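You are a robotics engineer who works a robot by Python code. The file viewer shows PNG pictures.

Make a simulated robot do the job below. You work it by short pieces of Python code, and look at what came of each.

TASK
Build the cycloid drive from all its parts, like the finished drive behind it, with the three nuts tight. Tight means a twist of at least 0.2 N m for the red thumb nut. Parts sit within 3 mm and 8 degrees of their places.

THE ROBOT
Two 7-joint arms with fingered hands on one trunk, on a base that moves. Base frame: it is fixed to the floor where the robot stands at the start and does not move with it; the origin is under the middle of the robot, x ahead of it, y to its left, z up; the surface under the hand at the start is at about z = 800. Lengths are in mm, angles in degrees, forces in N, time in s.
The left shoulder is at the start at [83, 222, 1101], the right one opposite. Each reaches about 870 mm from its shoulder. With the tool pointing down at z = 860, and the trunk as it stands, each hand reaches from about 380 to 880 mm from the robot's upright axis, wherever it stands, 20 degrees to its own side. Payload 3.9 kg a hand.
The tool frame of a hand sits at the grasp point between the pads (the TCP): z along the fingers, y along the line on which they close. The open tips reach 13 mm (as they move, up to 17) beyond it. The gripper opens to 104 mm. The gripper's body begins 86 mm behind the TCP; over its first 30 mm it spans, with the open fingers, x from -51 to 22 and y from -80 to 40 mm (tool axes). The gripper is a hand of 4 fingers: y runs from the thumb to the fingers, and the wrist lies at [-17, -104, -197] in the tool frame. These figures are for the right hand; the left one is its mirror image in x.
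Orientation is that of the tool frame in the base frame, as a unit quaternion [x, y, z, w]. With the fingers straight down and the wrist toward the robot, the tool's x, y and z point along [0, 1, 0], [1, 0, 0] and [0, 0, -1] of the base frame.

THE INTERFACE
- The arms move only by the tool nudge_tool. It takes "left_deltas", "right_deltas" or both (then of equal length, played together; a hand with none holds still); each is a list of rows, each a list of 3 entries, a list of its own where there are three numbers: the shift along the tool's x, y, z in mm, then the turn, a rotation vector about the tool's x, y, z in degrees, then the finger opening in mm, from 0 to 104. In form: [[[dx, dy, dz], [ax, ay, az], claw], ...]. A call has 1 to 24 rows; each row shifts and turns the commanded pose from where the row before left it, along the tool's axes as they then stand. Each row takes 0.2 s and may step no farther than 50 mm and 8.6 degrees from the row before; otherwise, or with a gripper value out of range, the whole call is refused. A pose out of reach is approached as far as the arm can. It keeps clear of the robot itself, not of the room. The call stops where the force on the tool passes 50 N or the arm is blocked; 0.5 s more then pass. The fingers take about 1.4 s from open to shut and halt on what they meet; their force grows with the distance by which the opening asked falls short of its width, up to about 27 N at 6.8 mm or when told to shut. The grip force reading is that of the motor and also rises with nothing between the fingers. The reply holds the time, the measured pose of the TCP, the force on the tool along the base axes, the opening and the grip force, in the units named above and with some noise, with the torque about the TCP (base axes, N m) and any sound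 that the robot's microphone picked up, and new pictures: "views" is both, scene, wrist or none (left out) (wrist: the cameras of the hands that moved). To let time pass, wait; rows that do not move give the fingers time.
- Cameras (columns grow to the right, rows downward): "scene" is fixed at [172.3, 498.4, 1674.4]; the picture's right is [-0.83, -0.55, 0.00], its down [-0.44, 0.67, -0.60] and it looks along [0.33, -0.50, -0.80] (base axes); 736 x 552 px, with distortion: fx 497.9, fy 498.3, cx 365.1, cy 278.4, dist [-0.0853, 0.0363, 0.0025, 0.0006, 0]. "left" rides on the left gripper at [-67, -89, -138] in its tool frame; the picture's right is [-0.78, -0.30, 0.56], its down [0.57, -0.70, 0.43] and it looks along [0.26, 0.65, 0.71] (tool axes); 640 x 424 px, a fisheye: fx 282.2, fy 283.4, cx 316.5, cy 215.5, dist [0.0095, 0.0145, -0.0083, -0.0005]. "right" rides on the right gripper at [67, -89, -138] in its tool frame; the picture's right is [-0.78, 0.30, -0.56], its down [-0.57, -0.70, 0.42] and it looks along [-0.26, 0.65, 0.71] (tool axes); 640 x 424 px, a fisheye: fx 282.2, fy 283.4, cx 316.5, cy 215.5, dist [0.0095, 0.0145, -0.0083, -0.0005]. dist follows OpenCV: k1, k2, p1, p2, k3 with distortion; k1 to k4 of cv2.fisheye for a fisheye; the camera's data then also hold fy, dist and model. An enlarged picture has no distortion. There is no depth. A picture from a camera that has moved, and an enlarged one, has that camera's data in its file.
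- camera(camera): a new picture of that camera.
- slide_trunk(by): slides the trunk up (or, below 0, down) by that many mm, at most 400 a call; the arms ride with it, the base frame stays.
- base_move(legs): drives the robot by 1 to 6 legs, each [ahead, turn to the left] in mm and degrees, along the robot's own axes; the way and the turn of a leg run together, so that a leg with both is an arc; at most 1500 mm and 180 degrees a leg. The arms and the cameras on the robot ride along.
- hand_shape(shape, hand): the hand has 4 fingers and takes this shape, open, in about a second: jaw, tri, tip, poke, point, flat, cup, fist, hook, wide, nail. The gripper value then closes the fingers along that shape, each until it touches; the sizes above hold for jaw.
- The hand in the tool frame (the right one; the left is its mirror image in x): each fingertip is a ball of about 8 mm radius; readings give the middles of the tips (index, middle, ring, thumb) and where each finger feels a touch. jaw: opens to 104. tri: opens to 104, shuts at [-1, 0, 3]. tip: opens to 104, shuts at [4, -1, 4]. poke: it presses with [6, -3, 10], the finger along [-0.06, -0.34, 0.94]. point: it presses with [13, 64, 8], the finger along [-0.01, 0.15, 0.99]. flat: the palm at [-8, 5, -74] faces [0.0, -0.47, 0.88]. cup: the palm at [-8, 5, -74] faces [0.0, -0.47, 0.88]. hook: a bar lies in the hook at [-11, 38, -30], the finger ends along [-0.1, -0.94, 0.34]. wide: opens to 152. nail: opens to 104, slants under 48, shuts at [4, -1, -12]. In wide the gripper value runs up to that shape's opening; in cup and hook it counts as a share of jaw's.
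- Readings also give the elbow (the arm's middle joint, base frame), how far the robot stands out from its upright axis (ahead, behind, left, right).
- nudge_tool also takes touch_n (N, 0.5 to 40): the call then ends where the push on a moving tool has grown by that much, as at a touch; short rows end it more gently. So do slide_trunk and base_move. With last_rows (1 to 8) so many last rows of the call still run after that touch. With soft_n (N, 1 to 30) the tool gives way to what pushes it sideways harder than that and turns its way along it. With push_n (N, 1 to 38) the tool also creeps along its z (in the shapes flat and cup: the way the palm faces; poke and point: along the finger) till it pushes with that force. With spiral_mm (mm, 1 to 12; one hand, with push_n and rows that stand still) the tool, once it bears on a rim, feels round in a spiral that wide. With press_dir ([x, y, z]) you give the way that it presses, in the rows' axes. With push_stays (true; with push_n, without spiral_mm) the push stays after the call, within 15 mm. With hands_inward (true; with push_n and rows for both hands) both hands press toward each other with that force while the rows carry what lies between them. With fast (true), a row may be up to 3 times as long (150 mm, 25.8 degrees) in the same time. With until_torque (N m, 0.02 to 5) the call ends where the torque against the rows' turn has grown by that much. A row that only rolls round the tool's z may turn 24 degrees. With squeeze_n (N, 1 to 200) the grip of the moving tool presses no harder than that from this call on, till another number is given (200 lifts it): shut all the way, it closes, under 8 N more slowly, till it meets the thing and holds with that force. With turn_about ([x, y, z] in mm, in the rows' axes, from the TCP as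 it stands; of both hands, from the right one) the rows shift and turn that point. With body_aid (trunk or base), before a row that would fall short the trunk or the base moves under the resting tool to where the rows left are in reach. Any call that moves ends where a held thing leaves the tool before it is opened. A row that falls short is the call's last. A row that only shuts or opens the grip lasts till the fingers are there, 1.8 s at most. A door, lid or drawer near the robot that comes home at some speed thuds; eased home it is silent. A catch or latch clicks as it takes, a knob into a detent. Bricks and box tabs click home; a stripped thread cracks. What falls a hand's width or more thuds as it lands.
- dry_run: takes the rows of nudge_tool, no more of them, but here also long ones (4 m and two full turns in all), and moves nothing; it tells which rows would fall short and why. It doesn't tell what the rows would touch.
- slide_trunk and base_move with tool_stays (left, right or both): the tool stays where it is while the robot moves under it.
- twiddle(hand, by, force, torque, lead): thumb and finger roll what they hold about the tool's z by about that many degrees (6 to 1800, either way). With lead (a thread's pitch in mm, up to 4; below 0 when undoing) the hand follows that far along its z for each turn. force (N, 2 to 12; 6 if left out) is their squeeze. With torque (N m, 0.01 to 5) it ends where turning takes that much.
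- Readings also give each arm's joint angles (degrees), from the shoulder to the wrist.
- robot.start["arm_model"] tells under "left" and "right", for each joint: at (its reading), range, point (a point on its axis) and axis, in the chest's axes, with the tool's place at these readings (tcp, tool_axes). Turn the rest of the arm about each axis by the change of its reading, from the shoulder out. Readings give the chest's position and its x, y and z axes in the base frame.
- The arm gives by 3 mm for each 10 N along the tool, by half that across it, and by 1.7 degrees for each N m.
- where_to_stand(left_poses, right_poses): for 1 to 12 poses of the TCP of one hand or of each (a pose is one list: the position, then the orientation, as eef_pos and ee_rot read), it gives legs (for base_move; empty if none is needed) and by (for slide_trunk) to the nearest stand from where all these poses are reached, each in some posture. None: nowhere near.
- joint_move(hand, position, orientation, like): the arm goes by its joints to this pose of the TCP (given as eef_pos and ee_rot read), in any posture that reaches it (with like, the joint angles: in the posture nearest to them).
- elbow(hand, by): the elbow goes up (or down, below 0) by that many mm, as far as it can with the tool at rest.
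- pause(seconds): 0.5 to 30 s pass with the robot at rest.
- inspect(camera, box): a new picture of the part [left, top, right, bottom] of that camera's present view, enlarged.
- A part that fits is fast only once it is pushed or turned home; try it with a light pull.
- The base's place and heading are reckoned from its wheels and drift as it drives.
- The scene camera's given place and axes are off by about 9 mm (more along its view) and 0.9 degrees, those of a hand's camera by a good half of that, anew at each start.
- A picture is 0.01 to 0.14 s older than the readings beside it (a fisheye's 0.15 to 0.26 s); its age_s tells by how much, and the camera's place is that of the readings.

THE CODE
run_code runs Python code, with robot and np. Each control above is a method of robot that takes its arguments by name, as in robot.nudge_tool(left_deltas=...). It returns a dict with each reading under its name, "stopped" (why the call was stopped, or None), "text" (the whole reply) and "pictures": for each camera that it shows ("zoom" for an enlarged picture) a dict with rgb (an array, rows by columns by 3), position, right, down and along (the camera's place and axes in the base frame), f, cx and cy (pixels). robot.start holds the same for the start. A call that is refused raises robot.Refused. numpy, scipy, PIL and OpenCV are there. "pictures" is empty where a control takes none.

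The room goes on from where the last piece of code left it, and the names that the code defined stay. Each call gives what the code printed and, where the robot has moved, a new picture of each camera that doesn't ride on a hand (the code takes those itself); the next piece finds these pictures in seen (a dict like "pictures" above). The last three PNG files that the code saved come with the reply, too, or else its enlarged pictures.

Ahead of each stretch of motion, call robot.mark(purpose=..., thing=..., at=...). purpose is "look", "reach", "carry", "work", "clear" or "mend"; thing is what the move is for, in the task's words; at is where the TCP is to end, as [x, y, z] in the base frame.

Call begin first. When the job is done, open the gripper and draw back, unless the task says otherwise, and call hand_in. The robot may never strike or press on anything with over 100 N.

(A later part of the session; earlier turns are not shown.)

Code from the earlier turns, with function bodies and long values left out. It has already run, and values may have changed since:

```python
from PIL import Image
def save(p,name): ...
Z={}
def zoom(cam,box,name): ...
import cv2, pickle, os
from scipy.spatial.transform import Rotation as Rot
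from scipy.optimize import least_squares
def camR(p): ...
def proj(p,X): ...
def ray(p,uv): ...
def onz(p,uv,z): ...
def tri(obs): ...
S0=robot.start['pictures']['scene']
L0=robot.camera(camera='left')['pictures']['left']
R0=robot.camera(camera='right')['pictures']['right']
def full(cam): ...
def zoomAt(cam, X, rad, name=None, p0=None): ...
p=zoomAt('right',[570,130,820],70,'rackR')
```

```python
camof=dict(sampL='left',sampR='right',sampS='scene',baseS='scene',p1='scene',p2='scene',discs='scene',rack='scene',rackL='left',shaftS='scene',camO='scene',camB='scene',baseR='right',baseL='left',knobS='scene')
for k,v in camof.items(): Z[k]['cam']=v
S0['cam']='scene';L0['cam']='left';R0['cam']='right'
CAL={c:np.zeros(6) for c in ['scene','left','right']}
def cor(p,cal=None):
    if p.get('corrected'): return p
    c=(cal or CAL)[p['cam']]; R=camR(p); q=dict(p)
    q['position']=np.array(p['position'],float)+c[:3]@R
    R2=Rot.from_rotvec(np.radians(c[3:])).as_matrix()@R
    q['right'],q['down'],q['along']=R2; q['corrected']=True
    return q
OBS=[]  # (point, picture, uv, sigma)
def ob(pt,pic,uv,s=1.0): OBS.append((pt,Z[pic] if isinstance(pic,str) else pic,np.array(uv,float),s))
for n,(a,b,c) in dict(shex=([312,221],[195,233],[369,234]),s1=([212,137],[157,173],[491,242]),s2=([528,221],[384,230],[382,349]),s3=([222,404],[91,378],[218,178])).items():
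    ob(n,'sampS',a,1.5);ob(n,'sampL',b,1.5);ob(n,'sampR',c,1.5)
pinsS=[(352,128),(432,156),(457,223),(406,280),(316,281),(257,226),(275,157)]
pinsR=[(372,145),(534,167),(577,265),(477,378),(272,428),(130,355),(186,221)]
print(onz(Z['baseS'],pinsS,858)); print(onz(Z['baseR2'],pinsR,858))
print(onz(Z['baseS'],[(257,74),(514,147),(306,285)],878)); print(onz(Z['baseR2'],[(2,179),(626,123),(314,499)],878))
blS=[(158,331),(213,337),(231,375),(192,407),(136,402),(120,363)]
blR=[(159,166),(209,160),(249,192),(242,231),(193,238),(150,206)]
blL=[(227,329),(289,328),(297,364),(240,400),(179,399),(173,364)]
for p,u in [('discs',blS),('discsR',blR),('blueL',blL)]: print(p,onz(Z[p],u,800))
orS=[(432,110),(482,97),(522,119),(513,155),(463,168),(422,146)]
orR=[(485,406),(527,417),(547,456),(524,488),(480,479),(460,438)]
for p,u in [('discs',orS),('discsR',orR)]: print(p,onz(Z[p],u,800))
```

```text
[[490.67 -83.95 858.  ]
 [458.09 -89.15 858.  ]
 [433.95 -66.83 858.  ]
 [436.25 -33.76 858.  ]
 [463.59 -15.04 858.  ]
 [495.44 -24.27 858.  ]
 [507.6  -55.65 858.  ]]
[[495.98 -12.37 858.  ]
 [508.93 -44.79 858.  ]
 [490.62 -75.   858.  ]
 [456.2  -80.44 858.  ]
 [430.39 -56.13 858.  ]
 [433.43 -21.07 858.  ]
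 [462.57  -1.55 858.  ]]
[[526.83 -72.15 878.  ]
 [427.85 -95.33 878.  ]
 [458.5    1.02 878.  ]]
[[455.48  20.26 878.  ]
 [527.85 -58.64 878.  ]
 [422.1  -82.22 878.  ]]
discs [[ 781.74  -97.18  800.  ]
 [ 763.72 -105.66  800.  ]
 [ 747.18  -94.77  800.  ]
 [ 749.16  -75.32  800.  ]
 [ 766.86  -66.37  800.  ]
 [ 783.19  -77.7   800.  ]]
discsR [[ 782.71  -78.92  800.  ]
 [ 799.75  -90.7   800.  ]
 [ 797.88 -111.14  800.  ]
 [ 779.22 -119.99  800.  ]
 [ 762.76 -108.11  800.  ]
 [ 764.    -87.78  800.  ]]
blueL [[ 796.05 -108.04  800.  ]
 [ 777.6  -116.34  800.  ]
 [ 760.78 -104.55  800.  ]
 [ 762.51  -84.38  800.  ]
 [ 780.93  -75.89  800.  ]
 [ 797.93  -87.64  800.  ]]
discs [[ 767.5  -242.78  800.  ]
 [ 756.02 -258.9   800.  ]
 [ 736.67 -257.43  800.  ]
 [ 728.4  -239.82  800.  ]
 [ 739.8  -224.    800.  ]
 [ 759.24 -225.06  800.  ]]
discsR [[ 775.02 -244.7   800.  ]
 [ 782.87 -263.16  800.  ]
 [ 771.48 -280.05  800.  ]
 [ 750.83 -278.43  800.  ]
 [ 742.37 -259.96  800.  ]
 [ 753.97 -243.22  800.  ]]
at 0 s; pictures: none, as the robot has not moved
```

```python
for i,u in enumerate(pinsS): ob(f'pin{i}','baseS',u)
for i,u in zip([5,6,0,1,2,3,4],pinsR): ob(f'pin{i}','baseR2',u)
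for i,u in enumerate([(257,74),(514,147),(306,285)]): ob(f'stud{i}','baseS',u)
for i,u in zip([2,0,1],[(2,179),(626,123),(314,499)]): ob(f'stud{i}','baseR2',u,2)
for i,u in enumerate(blS): ob(f'bl{i}','discs',u); ob(f'bl{i}','blueL',blL[i])
for i,u in zip([4,5,0,1,2,3],blR): ob(f'bl{i}','discsR',u)
for i,u in enumerate(orS): ob(f'or{i}','discs',u)
for i,u in zip([5,0,1,2,3,4],orR): ob(f'or{i}','discsR',u)
ob('nutA','discs',(604,306)); ob('nutA','discsR',(274,547)); ob('nutA','orangeL',(394,580))
ob('nutB','blueL',(351,501)); ob('nutB','rackR',(448,616))
ob('nutC','rackL',(300,133)); ob('nutC','sampR',(33,417)); ob('nutC','rackR',(251,532))
for i,u in enumerate([(144,381),(263,310),(380,241),(493,175),(602,110)]): ob(f'rol{i}','rack',u)
for i,u in enumerate([(11,268),(104,252),(208,234),(323,214),(450,191),(591,166)]): ob(f'rol{i}','rackL2',u)
for i,u in enumerate([(33,317),(92,308),(157,297),(231,285),(313,270),(406,253),(511,233)]): ob(f'rol{i}','rackL',u)
for i,u in zip([2,3,4,5,6],[(44,457),(71,490),(98,523),(124,556),(152,589)]): ob(f'rol{i}','rackR',u,1.5)
ob('fl','p2',(440,429),1.5); ob('fl','p1',(167,189),1.5); ob('fl','flangeR',(444,308),2)
ob('ring2','p2',(349,302)); ob('ring2','ringR',(304,326))
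ob('brg','p2',(106,148)); ob('brg','ringR',(488,22),1.5)
ob('cov','p2',(548,145)); ob('cov','ringR',(563,553),1.5)
LEVEL=[['pin%d'%i for i in range(7)],['stud%d'%i for i in range(3)],['bl%d'%i for i in range(6)]+['or%d'%i for i in range(6)],['nutA','nutB','nutC'],['rol%d'%i for i in range(7)],['s1','s2','s3','stud0']]
EXTRA=[]
def bundle(verbose=True):
    global PT
    names=sorted({o[0] for o in OBS}); names=[n for n in names if len([o for o in OBS if o[0]==n])>=2]
    X0=np.array([tri([(cor(o[1]),o[2]) for o in OBS if o[0]==n])[0] for n in names]); ix={n:i for i,n in enumerate(names)}
    obs=[o for o in OBS if o[0] in ix]
    pics={}
    for o in obs: pics.setdefault(id(o[1]),[]).append(o)
    def res(v,det=False):
        cal=dict(scene=v[:6],left=v[6:12],right=v[12:18]); X=v[18:].reshape(-1,3); r=[]; dd=[]
        for oo in pics.values():
            q=cor(oo[0][1],cal); e=(proj(q,X[[ix[o[0]] for o in oo]])-np.array([o[2] for o in oo]))
            r.append((e/np.array([o[3] for o in oo])[:,None]).ravel())
            if det: dd+=[(o[0],o[1]['cam'],ee) for o,ee in zip(oo,e)]
        if det: return dd
        r.append(v[:3]/6); r.append(v[3:6]/0.6)
        for k in (6,12): r.append(v[k:k+3]/3); r.append(v[k+3:k+6]/0.35)
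        for g in LEVEL:
            zz=X[[ix[n] for n in g if n in ix],2]; r.append((zz-zz.mean())/0.15)
        for f in EXTRA: r.append(np.atleast_1d(f(cal,{n:X[i] for n,i in ix.items()})))
        return np.concatenate(r)
    v0=np.r_[CAL['scene'],CAL['left'],CAL['right'],X0.ravel()]
    s=least_squares(res,v0,loss='soft_l1',f_scale=2); v=s.x
    CAL['scene'],CAL['left'],CAL['right']=v[:6],v[6:12],v[12:18]
    PT={n:v[18:].reshape(-1,3)[i] for n,i in ix.items()}
    cov=np.linalg.inv(s.jac.T@s.jac); sd=np.sqrt(np.diag(cov))
    print('cost',s.cost,'n',len(s.fun)); print(CAL); print('sd',sd[:18])
    dd=res(v,True); print([(n,c,e.round(1).tolist()) for n,c,e in dd if np.abs(e).max()>2])
    if verbose:
        for n in names: print(n,PT[n],sd[18+3*ix[n]:21+3*ix[n]])
bundle()
```

```text
cost 23.022410383325525 n 258
{'scene': array([-4.21, -1.28, -9.66, -0.63, -0.35, -0.17]), 'left': array([ 5.08, -1.22, -0.54, -0.02, -0.49,  0.48]), 'right': array([-2.28, -1.55, -0.17,  0.13,  0.34,  0.03])}
sd [3.18 2.97 6.19 0.12 0.16 0.18 2.8  2.41 2.25 0.2  0.17 0.18 2.86 2.65 2.28 0.17 0.17 0.18]
[('rol0', 'left', [-2.1, 1.4])]
bl0 [ 786.7  -108.95  810.3 ] [4.02 3.09 4.34]
bl1 [ 768.7  -117.37  810.27] [3.9  3.08 4.34]
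bl2 [ 752.25 -105.94  810.28] [3.78 3.01 4.34]
bl3 [753.81 -86.09 810.29] [3.77 2.96 4.34]
bl4 [771.75 -77.49 810.29] [3.89 2.96 4.34]
bl5 [788.32 -89.01 810.29] [4.02 3.03 4.34]
brg [ 641.15 -389.43  818.47] [3.6  4.65 4.65]
cov [ 481.97 -498.98  816.95] [3.23 5.49 4.77]
fl [ 429.02 -274.79  863.74] [2.65 3.57 4.02]
nutA [ 657.72 -202.44  815.73] [3.3  3.31 4.28]
nutB [686.07 -64.89 815.71] [3.37 2.84 4.28]
nutC [642.05 152.72 815.72] [3.07 2.89 4.27]
or0 [ 772.44 -256.87  810.27] [4.07 3.74 4.34]
or1 [ 761.07 -273.3   810.27] [4.02 3.82 4.34]
or2 [ 741.31 -271.69  810.26] [3.89 3.79 4.34]
or3 [ 733.   -253.71  810.26] [3.81 3.67 4.34]
or4 [ 744.38 -237.49  810.27] [3.86 3.59 4.34]
or5 [ 764.38 -238.88  810.27] [4.   3.63 4.34]
pin0 [486.11 -79.59 886.04] [2.41 2.62 3.73]
pin1 [454.02 -84.63 886.03] [2.37 2.62 3.73]
pin2 [429.91 -61.94 886.07] [2.34 2.56 3.73]
pin3 [432.61 -29.2  886.06] [2.33 2.5  3.73]
pin4 [459.75 -10.97 886.04] [2.33 2.48 3.73]
pin5 [491.08 -20.9  885.99] [2.39 2.5  3.73]
pin6 [503.04 -51.48 886.06] [2.43 2.56 3.73]
ring2 [ 510.98 -369.44  811.45] [2.97 4.29 4.51]
rol0 [620.18 342.86 838.81] [3.11 3.73 4.09]
rol1 [606.03 306.02 838.83] [2.99 3.5  4.09]
rol2 [591.74 268.81 838.84] [2.88 3.27 4.1 ]
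rol3 [577.38 231.67 838.83] [2.78 3.07 4.1 ]
rol4 [563.41 194.46 838.83] [2.69 2.89 4.1 ]
rol5 [549.36 157.37 838.84] [2.62 2.74 4.09]
rol6 [535.35 119.39 838.84] [2.57 2.65 4.09]
s1 [814.42  78.07 909.12] [4.11 2.92 3.59]
s2 [717.24  52.54 909.11] [3.43 2.71 3.59]
s3 [743.67 149.21 909.12] [3.62 2.93 3.59]
shex [758.44  93.13 921.92] [3.7  2.83 3.55]
stud0 [520.25 -65.69 909.08] [2.49 2.6  3.58]
stud1 [422.79 -87.59 909.08] [2.36 2.63 3.58]
stud2 [453.32   7.16 909.05] [2.31 2.46 3.58]
at 0 s; pictures: none, as the robot has not moved
```

```python
def circfit(P):
    P=np.array(P)[:,:2]; A=np.c_[2*P,np.ones(len(P))]; s=np.linalg.lstsq(A,(P**2).sum(1),rcond=None)[0]
    return s[:2],np.sqrt(s[2]+s[:2]@s[:2])
for g in [['pin%d'%i for i in range(7)],['stud%d'%i for i in range(3)],['bl%d'%i for i in range(6)],['or%d'%i for i in range(6)],['s1','s2','s3']]:
    c,r=circfit([PT[n] for n in g]); print(g[0],c,r,np.array([np.degrees(np.arctan2(*(PT[n][:2]-c)[::-1])) for n in g]))
print(np.linalg.norm(PT['rol0']-PT['rol6'])/6)
def rect(p,C,half,N=600,ax=None,grid=5,label=True):
    # plane through C; default: top view, picture up = +x, picture left = +y
    q=cor(p); C=np.array(C,float)
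    if ax is None: ex,ey=np.array([0,-1.,0]),np.array([-1.,0,0])
    elif isinstance(ax,str):
        d=C-q['position']; d[2]=0; d/=np.linalg.norm(d); ex=np.array([d[1],-d[0],0]); ey=np.array([0,0,-1.])
    else: ex,ey=map(np.array,ax)
    t=(np.arange(N)-(N-1)/2)*2*half/N; U,V=np.meshgrid(t,t)
    X=C+U.reshape(-1,1)*ex+V.reshape(-1,1)*ey
    uv=proj(q,X).reshape(N,N,2).astype(np.float32)
    im=cv2.remap(p['rgb'],uv[...,0],uv[...,1],cv2.INTER_CUBIC)
    if grid:
        ov=im.copy()
        for g in np.arange(-int(half/grid),int(half/grid)+1)*grid:
            k=int(round((N-1)/2+g*N/2/half)); col=(0,255,0) if g==0 else (0,255,255)
            cv2.line(ov,(k,0),(k,N),col,1); cv2.line(ov,(0,k),(N,k),col,1)
        im=cv2.addWeighted(im,0.72,ov,0.28,0)
    return im
def mosaic(ims,name,cols=None):
    cols=cols or len(ims); h=max(i.shape[0] for i in ims); w=max(i.shape[1] for i in ims)
    rows=-(-len(ims)//cols); M=np.zeros((rows*h,cols*w,3),np.uint8)
    for k,i in enumerate(ims): M[k//cols*h:k//cols*h+i.shape[0],k%cols*w:k%cols*w+i.shape[1]]=i
    Image.fromarray(M).save(name+'.png')
cb=circfit([PT['bl%d'%i] for i in range(6)])[0]; co=circfit([PT['or%d'%i] for i in range(6)])[0]
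zb=zoomAt('scene',[*cb,805]+np.array([-15,15,0]),45,'blueS'); zo=zoomAt('scene',[*co,805]+np.array([-15,15,0]),45,'orangeS')
mosaic([rect(zb,[*cb,810.3],40),rect(zo,[*co,810.3],40)],'m1')
C0=circfit([PT['pin%d'%i] for i in range(7)])[0]
mosaic([rect(Z['shaftS'],[*C0,875],25,ax='v'),rect(Z['baseS'],[*PT['stud1'][:2],885],35,ax='v')],'m2')
mosaic([rect(Z['p1'],[*PT['fl'][:2],830],40,ax='v'),rect(Z['rack'],[*PT['rol2'][:2],825],25,ax='v')],'m3')
```

```text
pin0 [465.18 -48.37] 37.80514097938793 [ -56.16 -107.12 -158.97  149.52   98.26   46.69   -4.69]
stud0 [465.31 -49.  ] 57.424291724145526 [ -16.9  -137.77  102.05]
bl0 [770.29 -97.45] 19.981703174943377 [ -35.    -94.57 -154.78  145.41   85.8    25.1 ]
or0 [ 752.78 -255.31] 19.864838220411027 [  -4.53  -65.26 -125.    175.38  115.24   54.76]
s1 [758.5  93.2] 57.93510487817416 [ -15.15 -135.42  104.83]
39.837108688131366
at 0 s; pictures: m1.png, m2.png, m3.png
```

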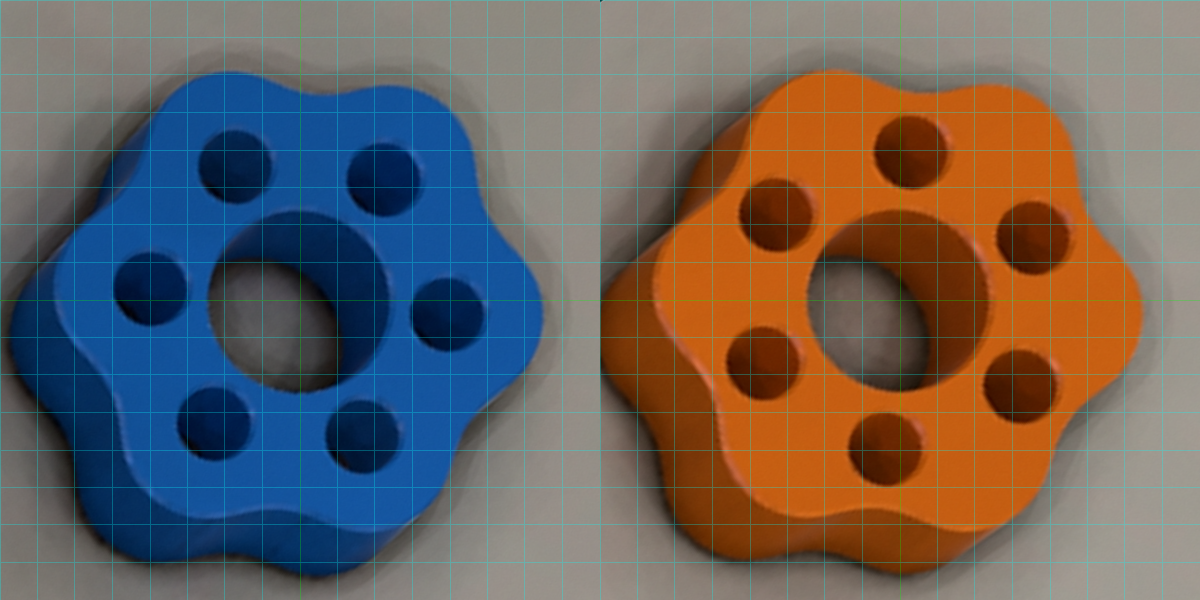

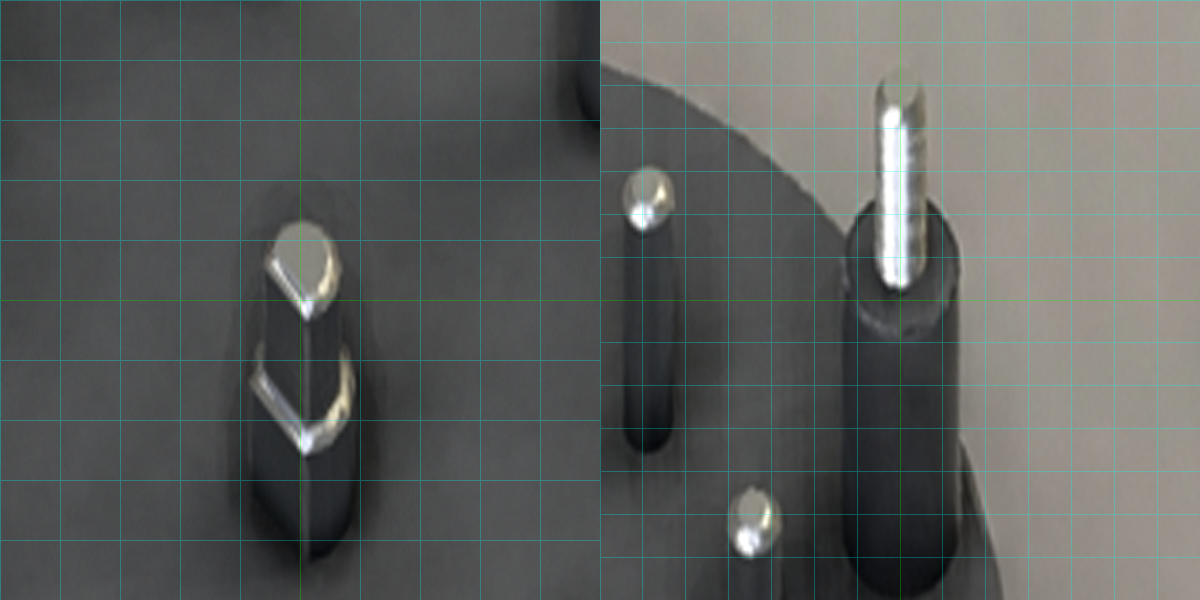

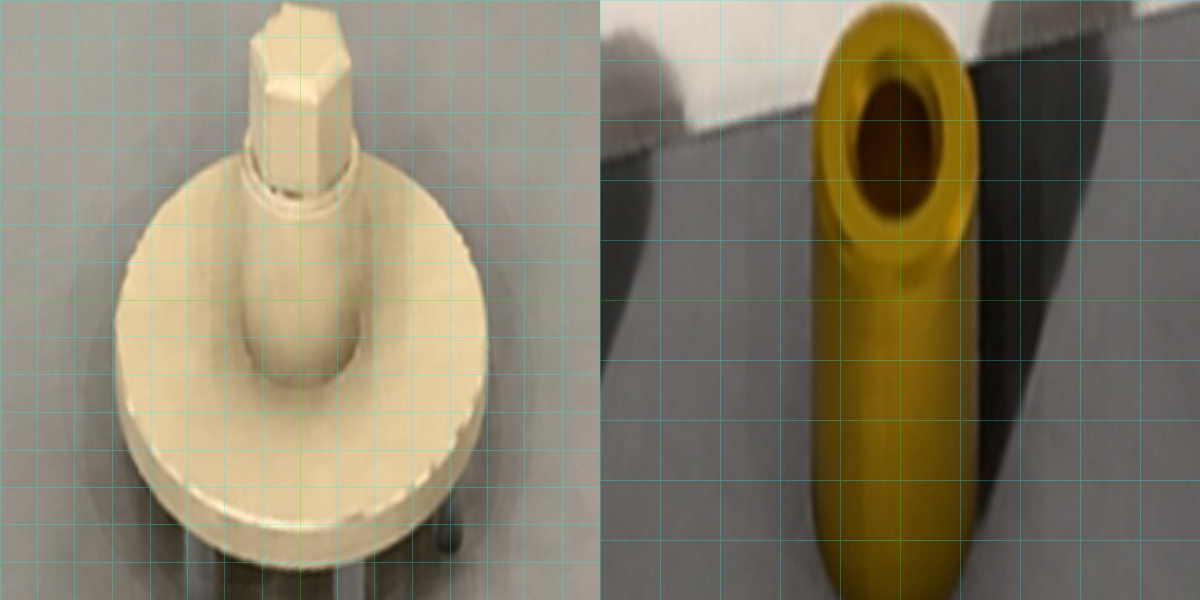

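```python
cO=onz(cor(Z['camO']),(374,253),810)[0]; cB=onz(cor(Z['camB']),(379,254),810)[0]; print(cO,cB)
mosaic([rect(Z['camO'],cO,15,500,grid=2),rect(Z['camB'],cB,15,500,grid=2),rect(Z['shaftS'],[*C0,878.7],15,500,grid=2)],'m1')
r1=onz(cor(Z['p1']),(453,392),810)[0]; print(r1)
zoomAt('scene',r1+[-15,20,0],25,'ring1S'); zoomAt('scene',PT['ring2']+[-12,22,0],25,'ring2S'); zoomAt('scene',PT['brg']+[-12,22,0],28,'brgS')
mosaic([rect(Z['ring1S'],r1,20,500,grid=2),rect(Z['ring2S'],PT['ring2'],20,500,grid=2),rect(Z['brgS'],PT['brg'],20,500,grid=2)],'m2')
zoomAt('scene',PT['cov']+[-12,22,0],75,'covS')
mosaic([rect(Z['covS'],[*PT['cov'][:2],805],75,750),rect(Z['covS'],PT['cov'],30,750,ax='v')],'m3')
```

```text
[ 355.31 -441.39  810.  ] [ 243.65 -327.29  810.  ]
[ 305.87 -289.72  810.  ]
at 0 s; pictures: m2.png, covS.png, m3.png
```

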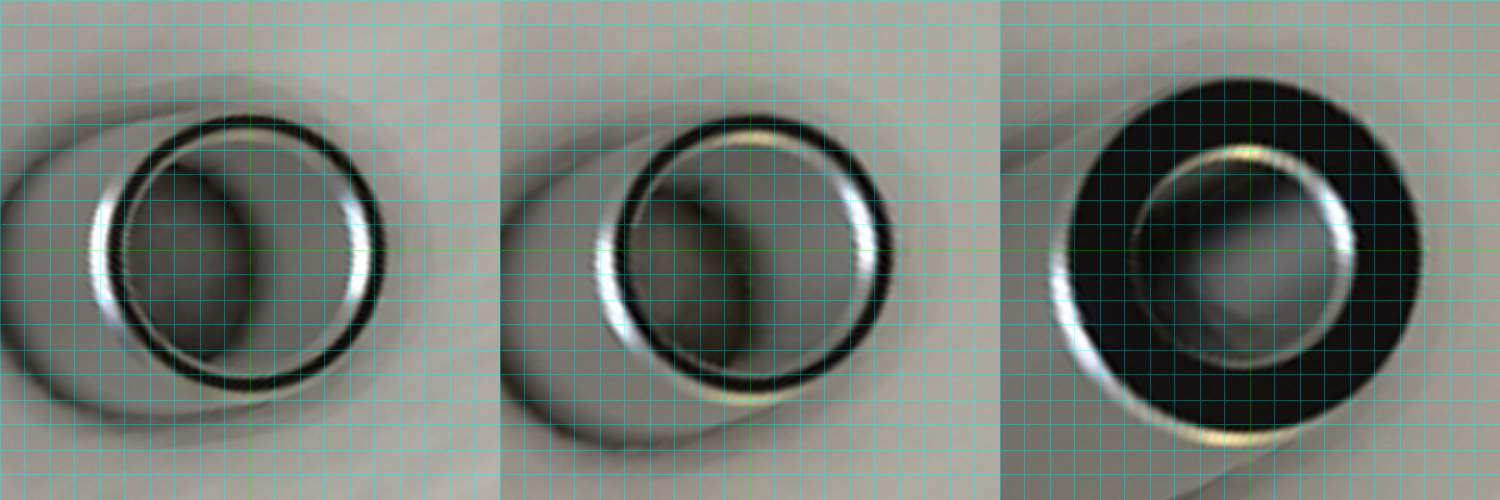

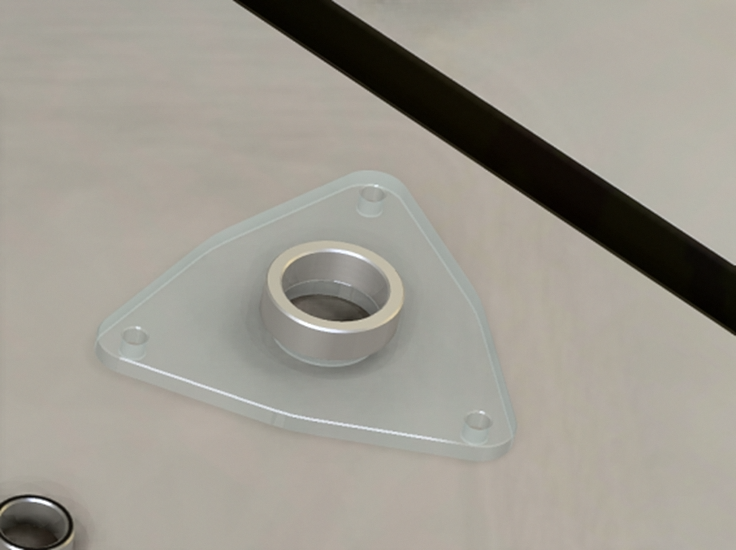

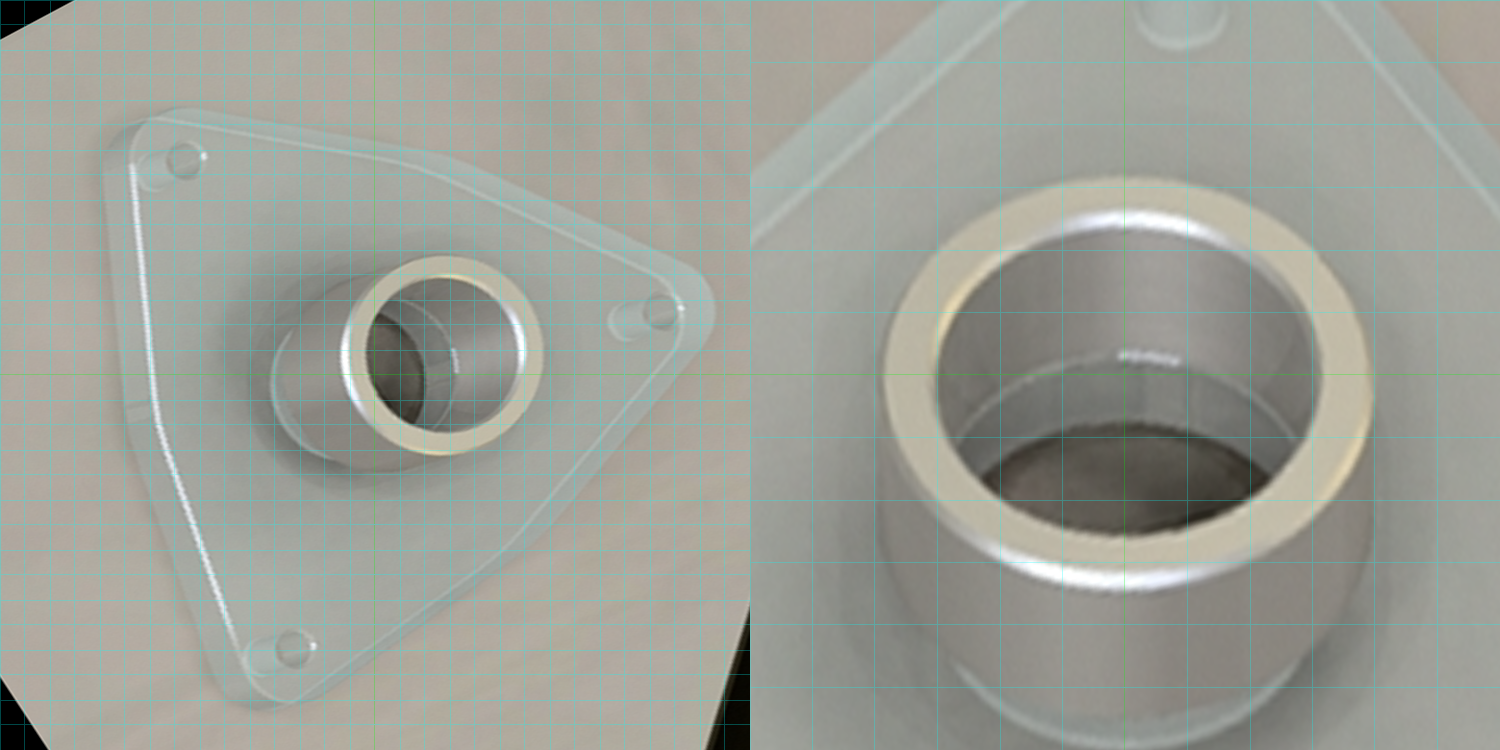

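View /workdir/runs/start0/m1.png

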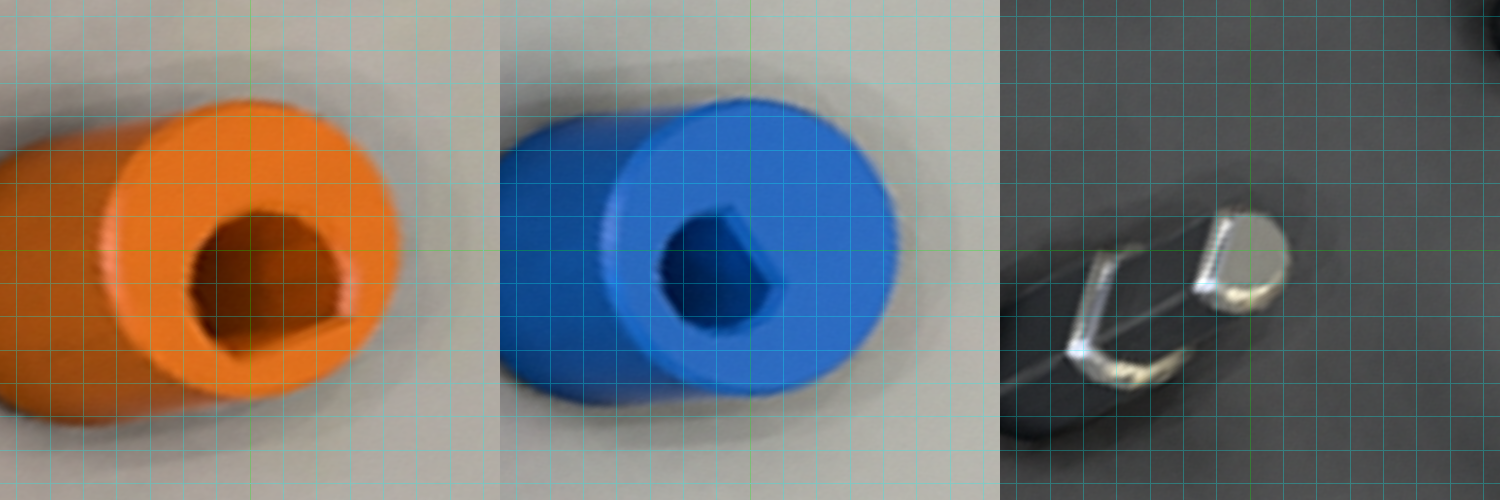

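```python
ST=dict(robot.start)
def upd(r):
    for k,v in r.items():
        if k not in ('pictures',): ST[k]=v
    return r
def pose(h): return np.array(ST[h+'_eef_pos'],float),Rot.from_quat(ST[h+'_ee_rot'])
def Ryaw(psi,tilt=None):
    c,s=np.cos(np.radians(psi)),np.sin(np.radians(psi))
    R=Rot.from_matrix(np.array([[-s,c,0],[c,s,0],[0,0,-1.]]).T)
    return R if tilt is None else R*Rot.from_rotvec(np.radians(tilt))
def yawof(R): y=R.as_matrix()[:,1]; return np.degrees(np.arctan2(y[1],y[0]))
def torows(h,poses,start=None):
    p,R=start or pose(h); rows=[]
    for q,Q,w in poses:
        q=np.array(q,float)
        rows.append([R.inv().apply(q-p).round(3).tolist(),np.degrees((R.inv()*Q).as_rotvec()).round(3).tolist(),float(round(w,2))]); p,R=q,Q
    return rows
def dry(h,wps):
    r=robot.dry_run(**{h+'_deltas':torows(h,[(p,Ryaw(y) if np.isscalar(y) else y,40) for p,y in wps])}); return r['text']
for y in [60,90,110,130]:
    print(y,dry('right',[([450,-380,950],y/2),([355,-441,860],y),([355,-441,805],y),([355,-441,930],y),([410,-250,930],y-64),([465,-48,930],y-128),([465,-48,865],y-128)]))
for y in [-60,-40,-20,0,20]:
    print(y,dry('right',[([350,-330,950],y/2),([244,-327,860],y),([244,-327,805],y),([244,-327,930],y),([380,-200,930],y+64),([465,-48,930],y+128),([465,-48,875],y+128)]))
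```

```text
60 right hand would fall short: row 1, 2, 3, 4, 5 (row 1: joint 7 at its end (1 is at the shoulder); short by 147.0 mm and 18.0 degrees; another posture of the arm reaches the last pose; with body_aid the robot looks for a place from which the rows are in reach)
right fingertips at the last pose, as now bent (base frame): [[497.0, -98.0, 862.0], [476.0, -108.0, 861.0], [454.0, -116.0, 865.0], [441.0, 7.0, 864.0]]
90 right hand would fall short: row 1, 2, 3, 4, 5 (row 1: joint 7 at its end (1 is at the shoulder); short by 159.0 mm and 30.0 degrees; another posture of the arm reaches the last pose; with body_aid the robot looks for a place from which the rows are in reach)
right fingertips at the last pose, as now bent (base frame): [[518.0, -75.0, 862.0], [505.0, -94.0, 861.0], [489.0, -112.0, 865.0], [417.0, -11.0, 864.0]]
110 right hand would fall short: row 1, 2, 3, 4, 5, 6 (row 1: joint 7 at its end (1 is at the shoulder); short by 171.0 mm and 39.0 degrees; another posture of the arm reaches the last pose; with body_aid the robot looks for a place from which the rows are in reach)
right fingertips at the last pose, as now bent (base frame): [[524.0, -55.0, 862.0], [518.0, -77.0, 861.0], [509.0, -100.0, 865.0], [407.0, -30.0, 864.0]]
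130 right hand would fall short: row 1, 2, 3, 4, 5, 6 (row 1: joint 7 at its end (1 is at the shoulder); short by 182.0 mm and 49.0 degrees; another posture of the arm reaches the last pose; with body_aid the robot looks for a place from which the rows are in reach)
right fingertips at the last pose, as now bent (base frame): [[523.0, -34.0, 862.0], [524.0, -57.0, 861.0], [524.0, -81.0, 865.0], [404.0, -50.0, 864.0]]
-60 right hand would fall short: row 2, 3, 4, 5, 6, 7 (row 2: joint 4 at its end (1 is at the shoulder); short by 134.0 mm and 29.0 degrees; another posture of the arm reaches the last pose; with body_aid the robot looks for a place from which the rows are in reach)
right fingertips at the last pose, as now bent (base frame): [[475.0, 11.0, 872.0], [497.0, 3.0, 871.0], [519.0, -7.0, 875.0], [442.0, -104.0, 874.0]]
-40 right hand would fall short: row 2, 3, 4, 5, 6, 7 (row 2: joint 1, 4 at its end (1 is at the shoulder); short by 128.0 mm and 18.0 degrees; another posture of the arm reaches the last pose; with body_aid the robot looks for a place from which the rows are in reach)
right fingertips at the last pose, as now bent (base frame): [[454.0, 11.0, 872.0], [477.0, 11.0, 871.0], [501.0, 10.0, 875.0], [462.0, -108.0, 874.0]]
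-20 right hand would fall short: row 2, 3, 4, 5, 6, 7 (row 2: joint 1, 4 at its end (1 is at the shoulder); short by 117.0 mm and 9.0 degrees; another posture of the arm reaches the last pose; with body_aid the robot looks for a place from which the rows are in reach)
right fingertips at the last pose, as now bent (base frame): [[434.0, 4.0, 872.0], [456.0, 12.0, 871.0], [479.0, 19.0, 875.0], [483.0, -105.0, 874.0]]
0 right hand would fall short: row 2, 3, 4, 5, 6, 7 (row 2: joint 1, 4 at its end (1 is at the shoulder); short by 98.0 mm and 0.0 degrees; another posture of the arm reaches the last pose; with body_aid the robot looks for a place from which the rows are in reach)
right fingertips at the last pose, as now bent (base frame): [[418.0, -9.0, 872.0], [436.0, 6.0, 871.0], [455.0, 20.0, 875.0], [501.0, -95.0, 874.0]]
20 right hand would fall short: row 1, 2, 3, 4, 5, 6, 7 (row 1: joint 7 at its end (1 is at the shoulder); short by 9.0 mm and 0.0 degrees; another posture of the arm reaches the last pose; with body_aid the robot looks for a place from which the rows are in reach)
right fingertips at the last pose, as now bent (base frame): [[407.0, -27.0, 872.0], [419.0, -7.0, 871.0], [432.0, 13.0, 875.0], [515.0, -80.0, 874.0]]
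at 0 s; pictures: scene
```

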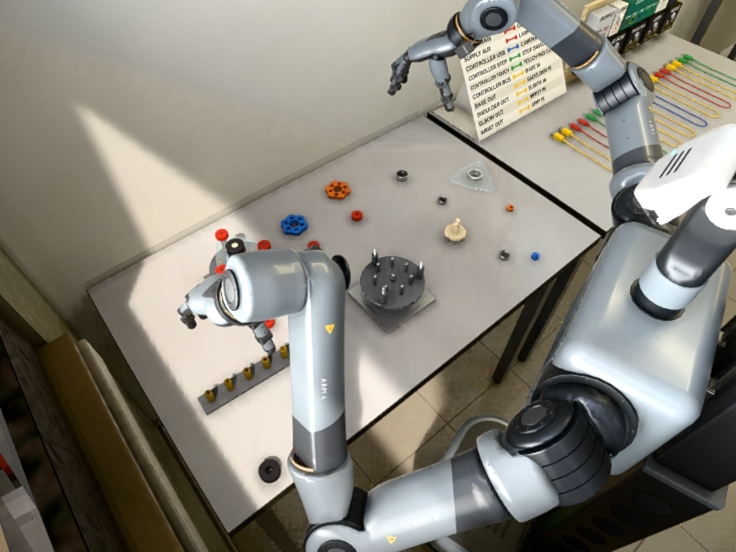

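```python
AM=robot.start['arm_model']
def rodr(a,t):
    K=np.array([[0,-a[2],a[1]],[a[2],0,-a[0]],[-a[1],a[0],0]]); return np.eye(3)+np.sin(t)*K+(1-np.cos(t))*K@K
def fk(h,q,jac=False):
    m=AM[h]; R=np.eye(3); t=np.zeros(3); P=[];A=[]
    for i in range(7):
        a=np.array(m['axis'][i]); a=a/np.linalg.norm(a); p=np.array(m['point'][i]); P.append(R@p+t); A.append(R@a)
        Ri=rodr(a,np.radians(q[i]-m['at'][i])); t=t+R@(p-Ri@p); R=R@Ri
    x=R@np.array(m['tcp'])+t; Rt=R@np.array(m['tool_axes']).T
    if jac:
        J=np.array([np.r_[np.cross(A[i],x-P[i]),A[i]*300] for i in range(7)]).T
        return x,Rt,np.array(P),J
    return x,Rt,np.array(P)
RNG=np.array(AM['right']['range']); MID=RNG.mean(1); HALF=(RNG[:,1]-RNG[:,0])/2
def ik(h,X,R,q0,chest,iters=120,center=0.15):
    q=np.array(q0,float); X=np.array(X,float)-np.array(chest); Rm=R.as_matrix()
    for it in range(iters):
        x,Rt,P,J=fk(h,q,True); e=np.r_[X-x,300*Rot.from_matrix(Rm@Rt.T).as_rotvec()]
        n=np.linalg.norm(e); e=e*min(1,60/max(n,1e-9))
        u=(q-MID)/HALF; W=np.diag(1/(1+20*np.abs(u)**12))
        Ji=W@J.T@np.linalg.inv(J@W@J.T+25*np.eye(6))
        g=-u**7*center if it<iters-15 else np.zeros(7)
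        dq=Ji@e+(np.eye(7)-Ji@J)@g
        q=np.clip(q+np.degrees(np.clip(dq,-.2,.2)),RNG[:,0],RNG[:,1])
    x,Rt,P=fk(h,q); err=np.linalg.norm(np.r_[X-x,300*Rot.from_matrix(Rm@Rt.T).as_rotvec()])
    return q,err,np.min(np.minimum(q-RNG[:,0],RNG[:,1]-q)),P[3]+np.array(chest)
qA=np.array(ST['right_joint angles']); qB=qA+[0,0,0,0,180,-183,180]
print(fk('right',qA)[0],fk('right',qB)[0])
for cz in [1098,1250,1350,1450]:
  print('chest',cz)
  for nm,X,ys in [('camO',[355,-441,808],[0,30,60,90,120]),('camB',[244,-327,808],[-60,-30,0,30]),('base',[465,-48,866],[-60,-30,0,30,60,90,120]),('disc',[770,-97,808],[0,40])]:
    for q0,b in [(qA,'A'),(qB,'B')]:
        out=[]
        for y in ys:
            q,e,mg,el=ik('right',X,Ryaw(y),q0,[0,0,cz],60)
            out.append(f'{y}:'+('--' if e>2 else f'{mg:.0f}')+('' if np.sign(q[5])==np.sign(q0[5]) else '*'))
        print('  ',nm,b,' '.join(out))
```

```text
[ 542.91 -268.27   49.55] [ 589.6  -376.55   84.66]
chest 1098
   camO A 0:-- 30:-- 60:-- 90:-- 120:--
   camO B 0:12 30:12 60:21 90:22 120:28
   camB A -60:-- -30:-- 0:-- 30:--
   camB B -60:-- -30:-- 0:-- 30:--
   base A -60:28 -30:29 0:20 30:21 60:-- 90:-- 120:--
   base B -60:10 -30:9 0:7 30:8 60:11 90:20 120:33
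   disc A 0:26 40:--
   disc B 0:52 40:48
chest 1250
   camO A 0:30 30:-- 60:-- 90:-- 120:--
   camO B 0:29 30:26* 60:39 90:34 120:38
   camB A -60:7 -30:-- 0:-- 30:--
   camB B -60:8 -30:6 0:13 30:--*
   base A -60:29 -30:38 0:26 30:24 60:16 90:-- 120:--
   base B -60:10 -30:21 0:22 30:21 60:23 90:31 120:42
   disc A 0:-- 40:--
   disc B 0:22 40:--
chest 1350
   camO A 0:26 30:27* 60:-- 90:-- 120:--
   camO B 0:40 30:43* 60:45 90:44 120:42
   camB A -60:7 -30:-- 0:8 30:--
   camB B -60:27 -30:27 0:32 30:--*
   base A -60:33 -30:31 0:18 30:13 60:25 90:-- 120:--
   base B -60:12 -30:25 0:39 30:37 60:38 90:45 120:47
   disc A 0:-- 40:--
   disc B 0:-- 40:--
chest 1450
   camO A 0:25* 30:28* 60:-- 90:-- 120:--
   camO B 0:48 30:71* 60:53 90:45 120:27
   camB A -60:8 -30:-- 0:6 30:12*
   camB B -60:39 -30:44 0:38 30:36*
   base A -60:31 -30:26 0:13 30:7 60:26* 90:-- 120:--
   base B -60:25 -30:39 0:51 30:55 60:57 90:56 120:46
   disc A 0:-- 40:--
   disc B 0:-- 40:--
at 0 s; pictures: none, as the robot has not moved
```

```python
robot.mark(purpose='reach',thing='orange cam',at=[355,-441,880])
r=upd(robot.hand_shape(shape='tri',hand='right')); print(r['text'])
qL=np.array(ST['left_joint angles'])
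qB=ik('right',[465,-48,866],Ryaw(60),qB,[0,0,1250])[0]
for cz in [1200,1240,1280]:
  print('chest',cz)
  for h,q0,nm,X,ys in [('right',qB,'camO',[355,-441,808],[60,90,120,140]),('right',qB,'camB',[244,-327,808],[-75,-60,-45,-30,0]),('right',qB,'camBup',[244,-327,880],[-75,-60,-45,-30,0]),('right',qB,'ring1',[306,-290,808],[-30,0,30]),('right',qB,'base',[465,-48,930],[-60,-30,0,30,60,90,120]),('right',qB,'discB',[770,-97,808],[-5,20]),('right',qB,'discO',[753,-255,808],[-5,20]),('left',qL,'rol0',[620,343,830],[-60,-30,0,30]),('left',qL,'pul',[440,390,810],[-60,-30,0,30]),('left',qL,'baseL',[465,-48,900],[-90,-60,-30,0,30])]:
        out=[]
        for y in ys:
            q,e,mg,el=ik(h,X,Ryaw(y),q0,[0,0,cz],60)
            out.append(f'{y}:'+('--' if e>2 else f'{mg:.0f}(q6 {q[5]:.0f})'))
        print('  ',nm,' '.join(out))
zoomAt('scene',[543,-268,1190],130,'handR')
```

```text
t: 0.9
left_eef_pos: [534.3, 285.6, 1066.2]
left_ee_rot: [0.707, 0.707, 0.0, -0.002]
left_wrist_force: [-0.2, -0.2, -0.5]
left_moment: [0.03, -0.02, -0.01]
left_width: 103.5
left_grasp_force: 0.0
left_shape: jaw
left_fingertips: [[-12.5, 59.1, 2.9], [11.3, 60.8, 4.1], [34.0, 59.9, 0.3], [0.0, -60.3, 0.8]]
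left_joint angles: [38.4, 47.6, 1.7, 124.3, 50.1, -115.1, 35.0]
left_elbow: [258.0, 413.0, 977.8]
right_eef_pos: [543.7, -268.6, 1146.7]
right_ee_rot: [0.708, 0.707, 0.0, 0.0]
right_wrist_force: [-0.7, -0.5, 0.1]
right_moment: [0.01, -0.02, 0.0]
right_width: 103.7
right_grasp_force: 0.0
right_shape: tri
right_fingertips: [[12.5, 58.3, 3.1], [-10.9, 59.9, 3.9], [-30.1, -7.4, -51.6], [-0.9, -60.1, 0.4]]
right_joint angles: [68.6, 84.5, -28.7, 96.6, -95.9, 91.5, -151.7]
right_elbow: [216.8, -476.0, 1168.3]
trunk travel left (down, up): [-550.0, 390.0]
robot x, y, heading: [0.0, 0.5, -0.1]
stands out: [621.0, 235.0, 493.0, 544.0]
chest position: [0.5, -0.7, 1097.7]
chest axes: [[1.0, 0.0, -0.0001], [0.0, 1.0, 0.0], [0.0001, 0.0, 1.0]]
chest 1200
   camO 60:11(q6 -36) 90:40(q6 -66) 120:34(q6 -81) 140:28(q6 -87)
   camB -75:5(q6 -82) -60:2(q6 -72) -45:0(q6 -65) -30:-- 0:--
   camBup -75:-- -60:-- -45:-- -30:-- 0:--
   ring1 -30:3(q6 -64) 0:4(q6 -40) 30:8(q6 -12)
   base -60:0(q6 -115) -30:9(q6 -105) 0:10(q6 -94) 30:10(q6 -84) 60:12(q6 -64) 90:22(q6 -61) 120:35(q6 -75)
   discB -5:37(q6 -50) 20:40(q6 -42)
   discO -5:56(q6 -49) 20:52(q6 -42)
   rol0 -60:38(q6 -77) -30:47(q6 -68) 0:49(q6 -66) 30:40(q6 -75)
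   pul -60:37(q6 -76) -30:26(q6 -70) 0:21(q6 -65) 30:21(q6 -71)
   baseL -90:31(q6 -73) -60:23(q6 -72) -30:21(q6 -80) 0:22(q6 -89) 30:22(q6 -93)
chest 1240
   camO 60:38(q6 -44) 90:44(q6 -65) 120:36(q6 -79) 140:30(q6 -85)
   camB -75:11(q6 -87) -60:7(q6 -80) -45:5(q6 -71) -30:6(q6 -60) 0:12(q6 -38)
   camBup -75:1(q6 -82) -60:-- -45:-- -30:-- 0:--
   ring1 -30:9(q6 -66) 0:10(q6 -40) 30:16(q6 -12)
   base -60:3(q6 -112) -30:13(q6 -100) 0:15(q6 -93) 30:13(q6 -75) 60:15(q6 -58) 90:24(q6 -57) 120:37(q6 -73)
   discB -5:24(q6 -41) 20:22(q6 -32)
   discO -5:47(q6 -43) 20:41(q6 -37)
   rol0 -60:41(q6 -74) -30:51(q6 -64) 0:54(q6 -60) 30:46(q6 -69)
   pul -60:40(q6 -75) -30:31(q6 -66) 0:26(q6 -59) 30:27(q6 -65)
   baseL -90:34(q6 -71) -60:27(q6 -68) -30:26(q6 -76) 0:24(q6 -91) 30:21(q6 -94)
chest 1280
   camO 60:44(q6 -43) 90:47(q6 -64) 120:37(q6 -78) 140:31(q6 -84)
   camB -75:17(q6 -86) -60:14(q6 -79) -45:13(q6 -69) -30:14(q6 -59) 0:20(q6 -34)
   camBup -75:7(q6 -83) -60:3(q6 -74) -45:1(q6 -67) -30:0(q6 -61) 0:--
   ring1 -30:16(q6 -63) 0:17(q6 -37) 30:20(q6 -15)
   base -60:6(q6 -108) -30:16(q6 -96) 0:21(q6 -88) 30:17(q6 -69) 60:19(q6 -53) 90:27(q6 -53) 120:40(q6 -70)
   discB -5:-- 20:--
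   discO -5:34(q6 -36) 20:--
   rol0 -60:44(q6 -71) -30:55(q6 -59) 0:53(q6 -54) 30:51(q6 -64)
   pul -60:42(q6 -73) -30:37(q6 -61) 0:32(q6 -52) 30:33(q6 -59)
   baseL -90:38(q6 -68) -60:31(q6 -64) -30:31(q6 -71) 0:26(q6 -89) 30:20(q6 -95)
at 1 s; pictures: scene, handR.png
```

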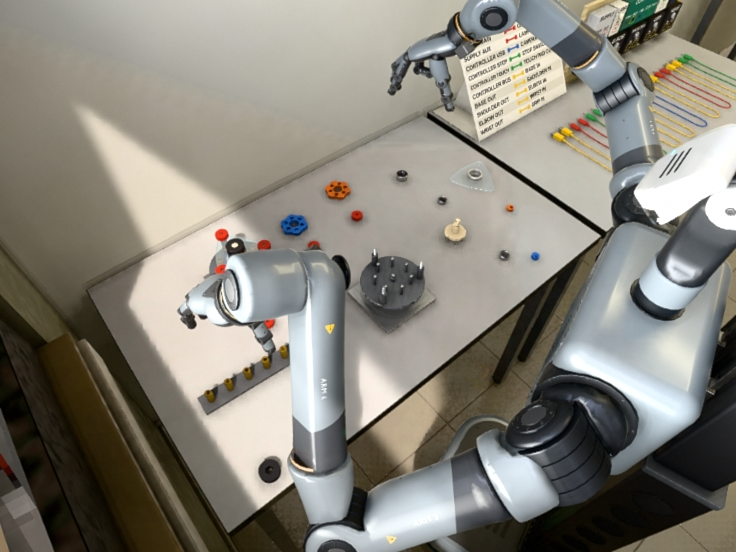

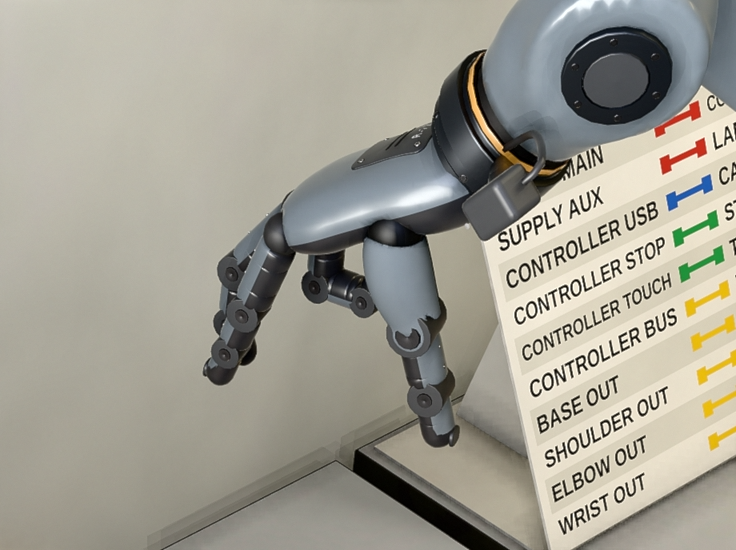

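```python
Sc=cor(S0)
print('table corners',onz(Sc,[(88,289),(425,114),(603,236),(232,533)],800))
print('sign bottom',onz(Sc,[(479,141),(566,90)],800))
print('leads',onz(Sc,[(555,135),(610,170),(690,60),(730,90)],800))
zoom('scene',[430,0,700,200],'sign')
zoom('right',[350,320,540,424],'signR'); Z['signR']['cam']='right'
```

```text
table corners [[1043.46  307.28  800.  ]
 [ 731.85 -682.52  800.  ]
 [ 127.43 -487.96  800.  ]
 [ 435.53  495.78  800.  ]]
sign bottom [[  539.05  -653.7    800.  ]
 [  417.54 -1065.16   800.  ]]
leads [[  365.28  -809.05   800.  ]
 [  183.02  -745.84   800.  ]
 [  108.08 -1530.93   800.  ]
 [  -45.14 -1402.88   800.  ]]
sign (550, 736, 3) 1276.5 -166.4 752.1
signR (640, 640, 3) 536.4 -67.2 -112.5
at 1 s; pictures: sign.png, signR.png
```

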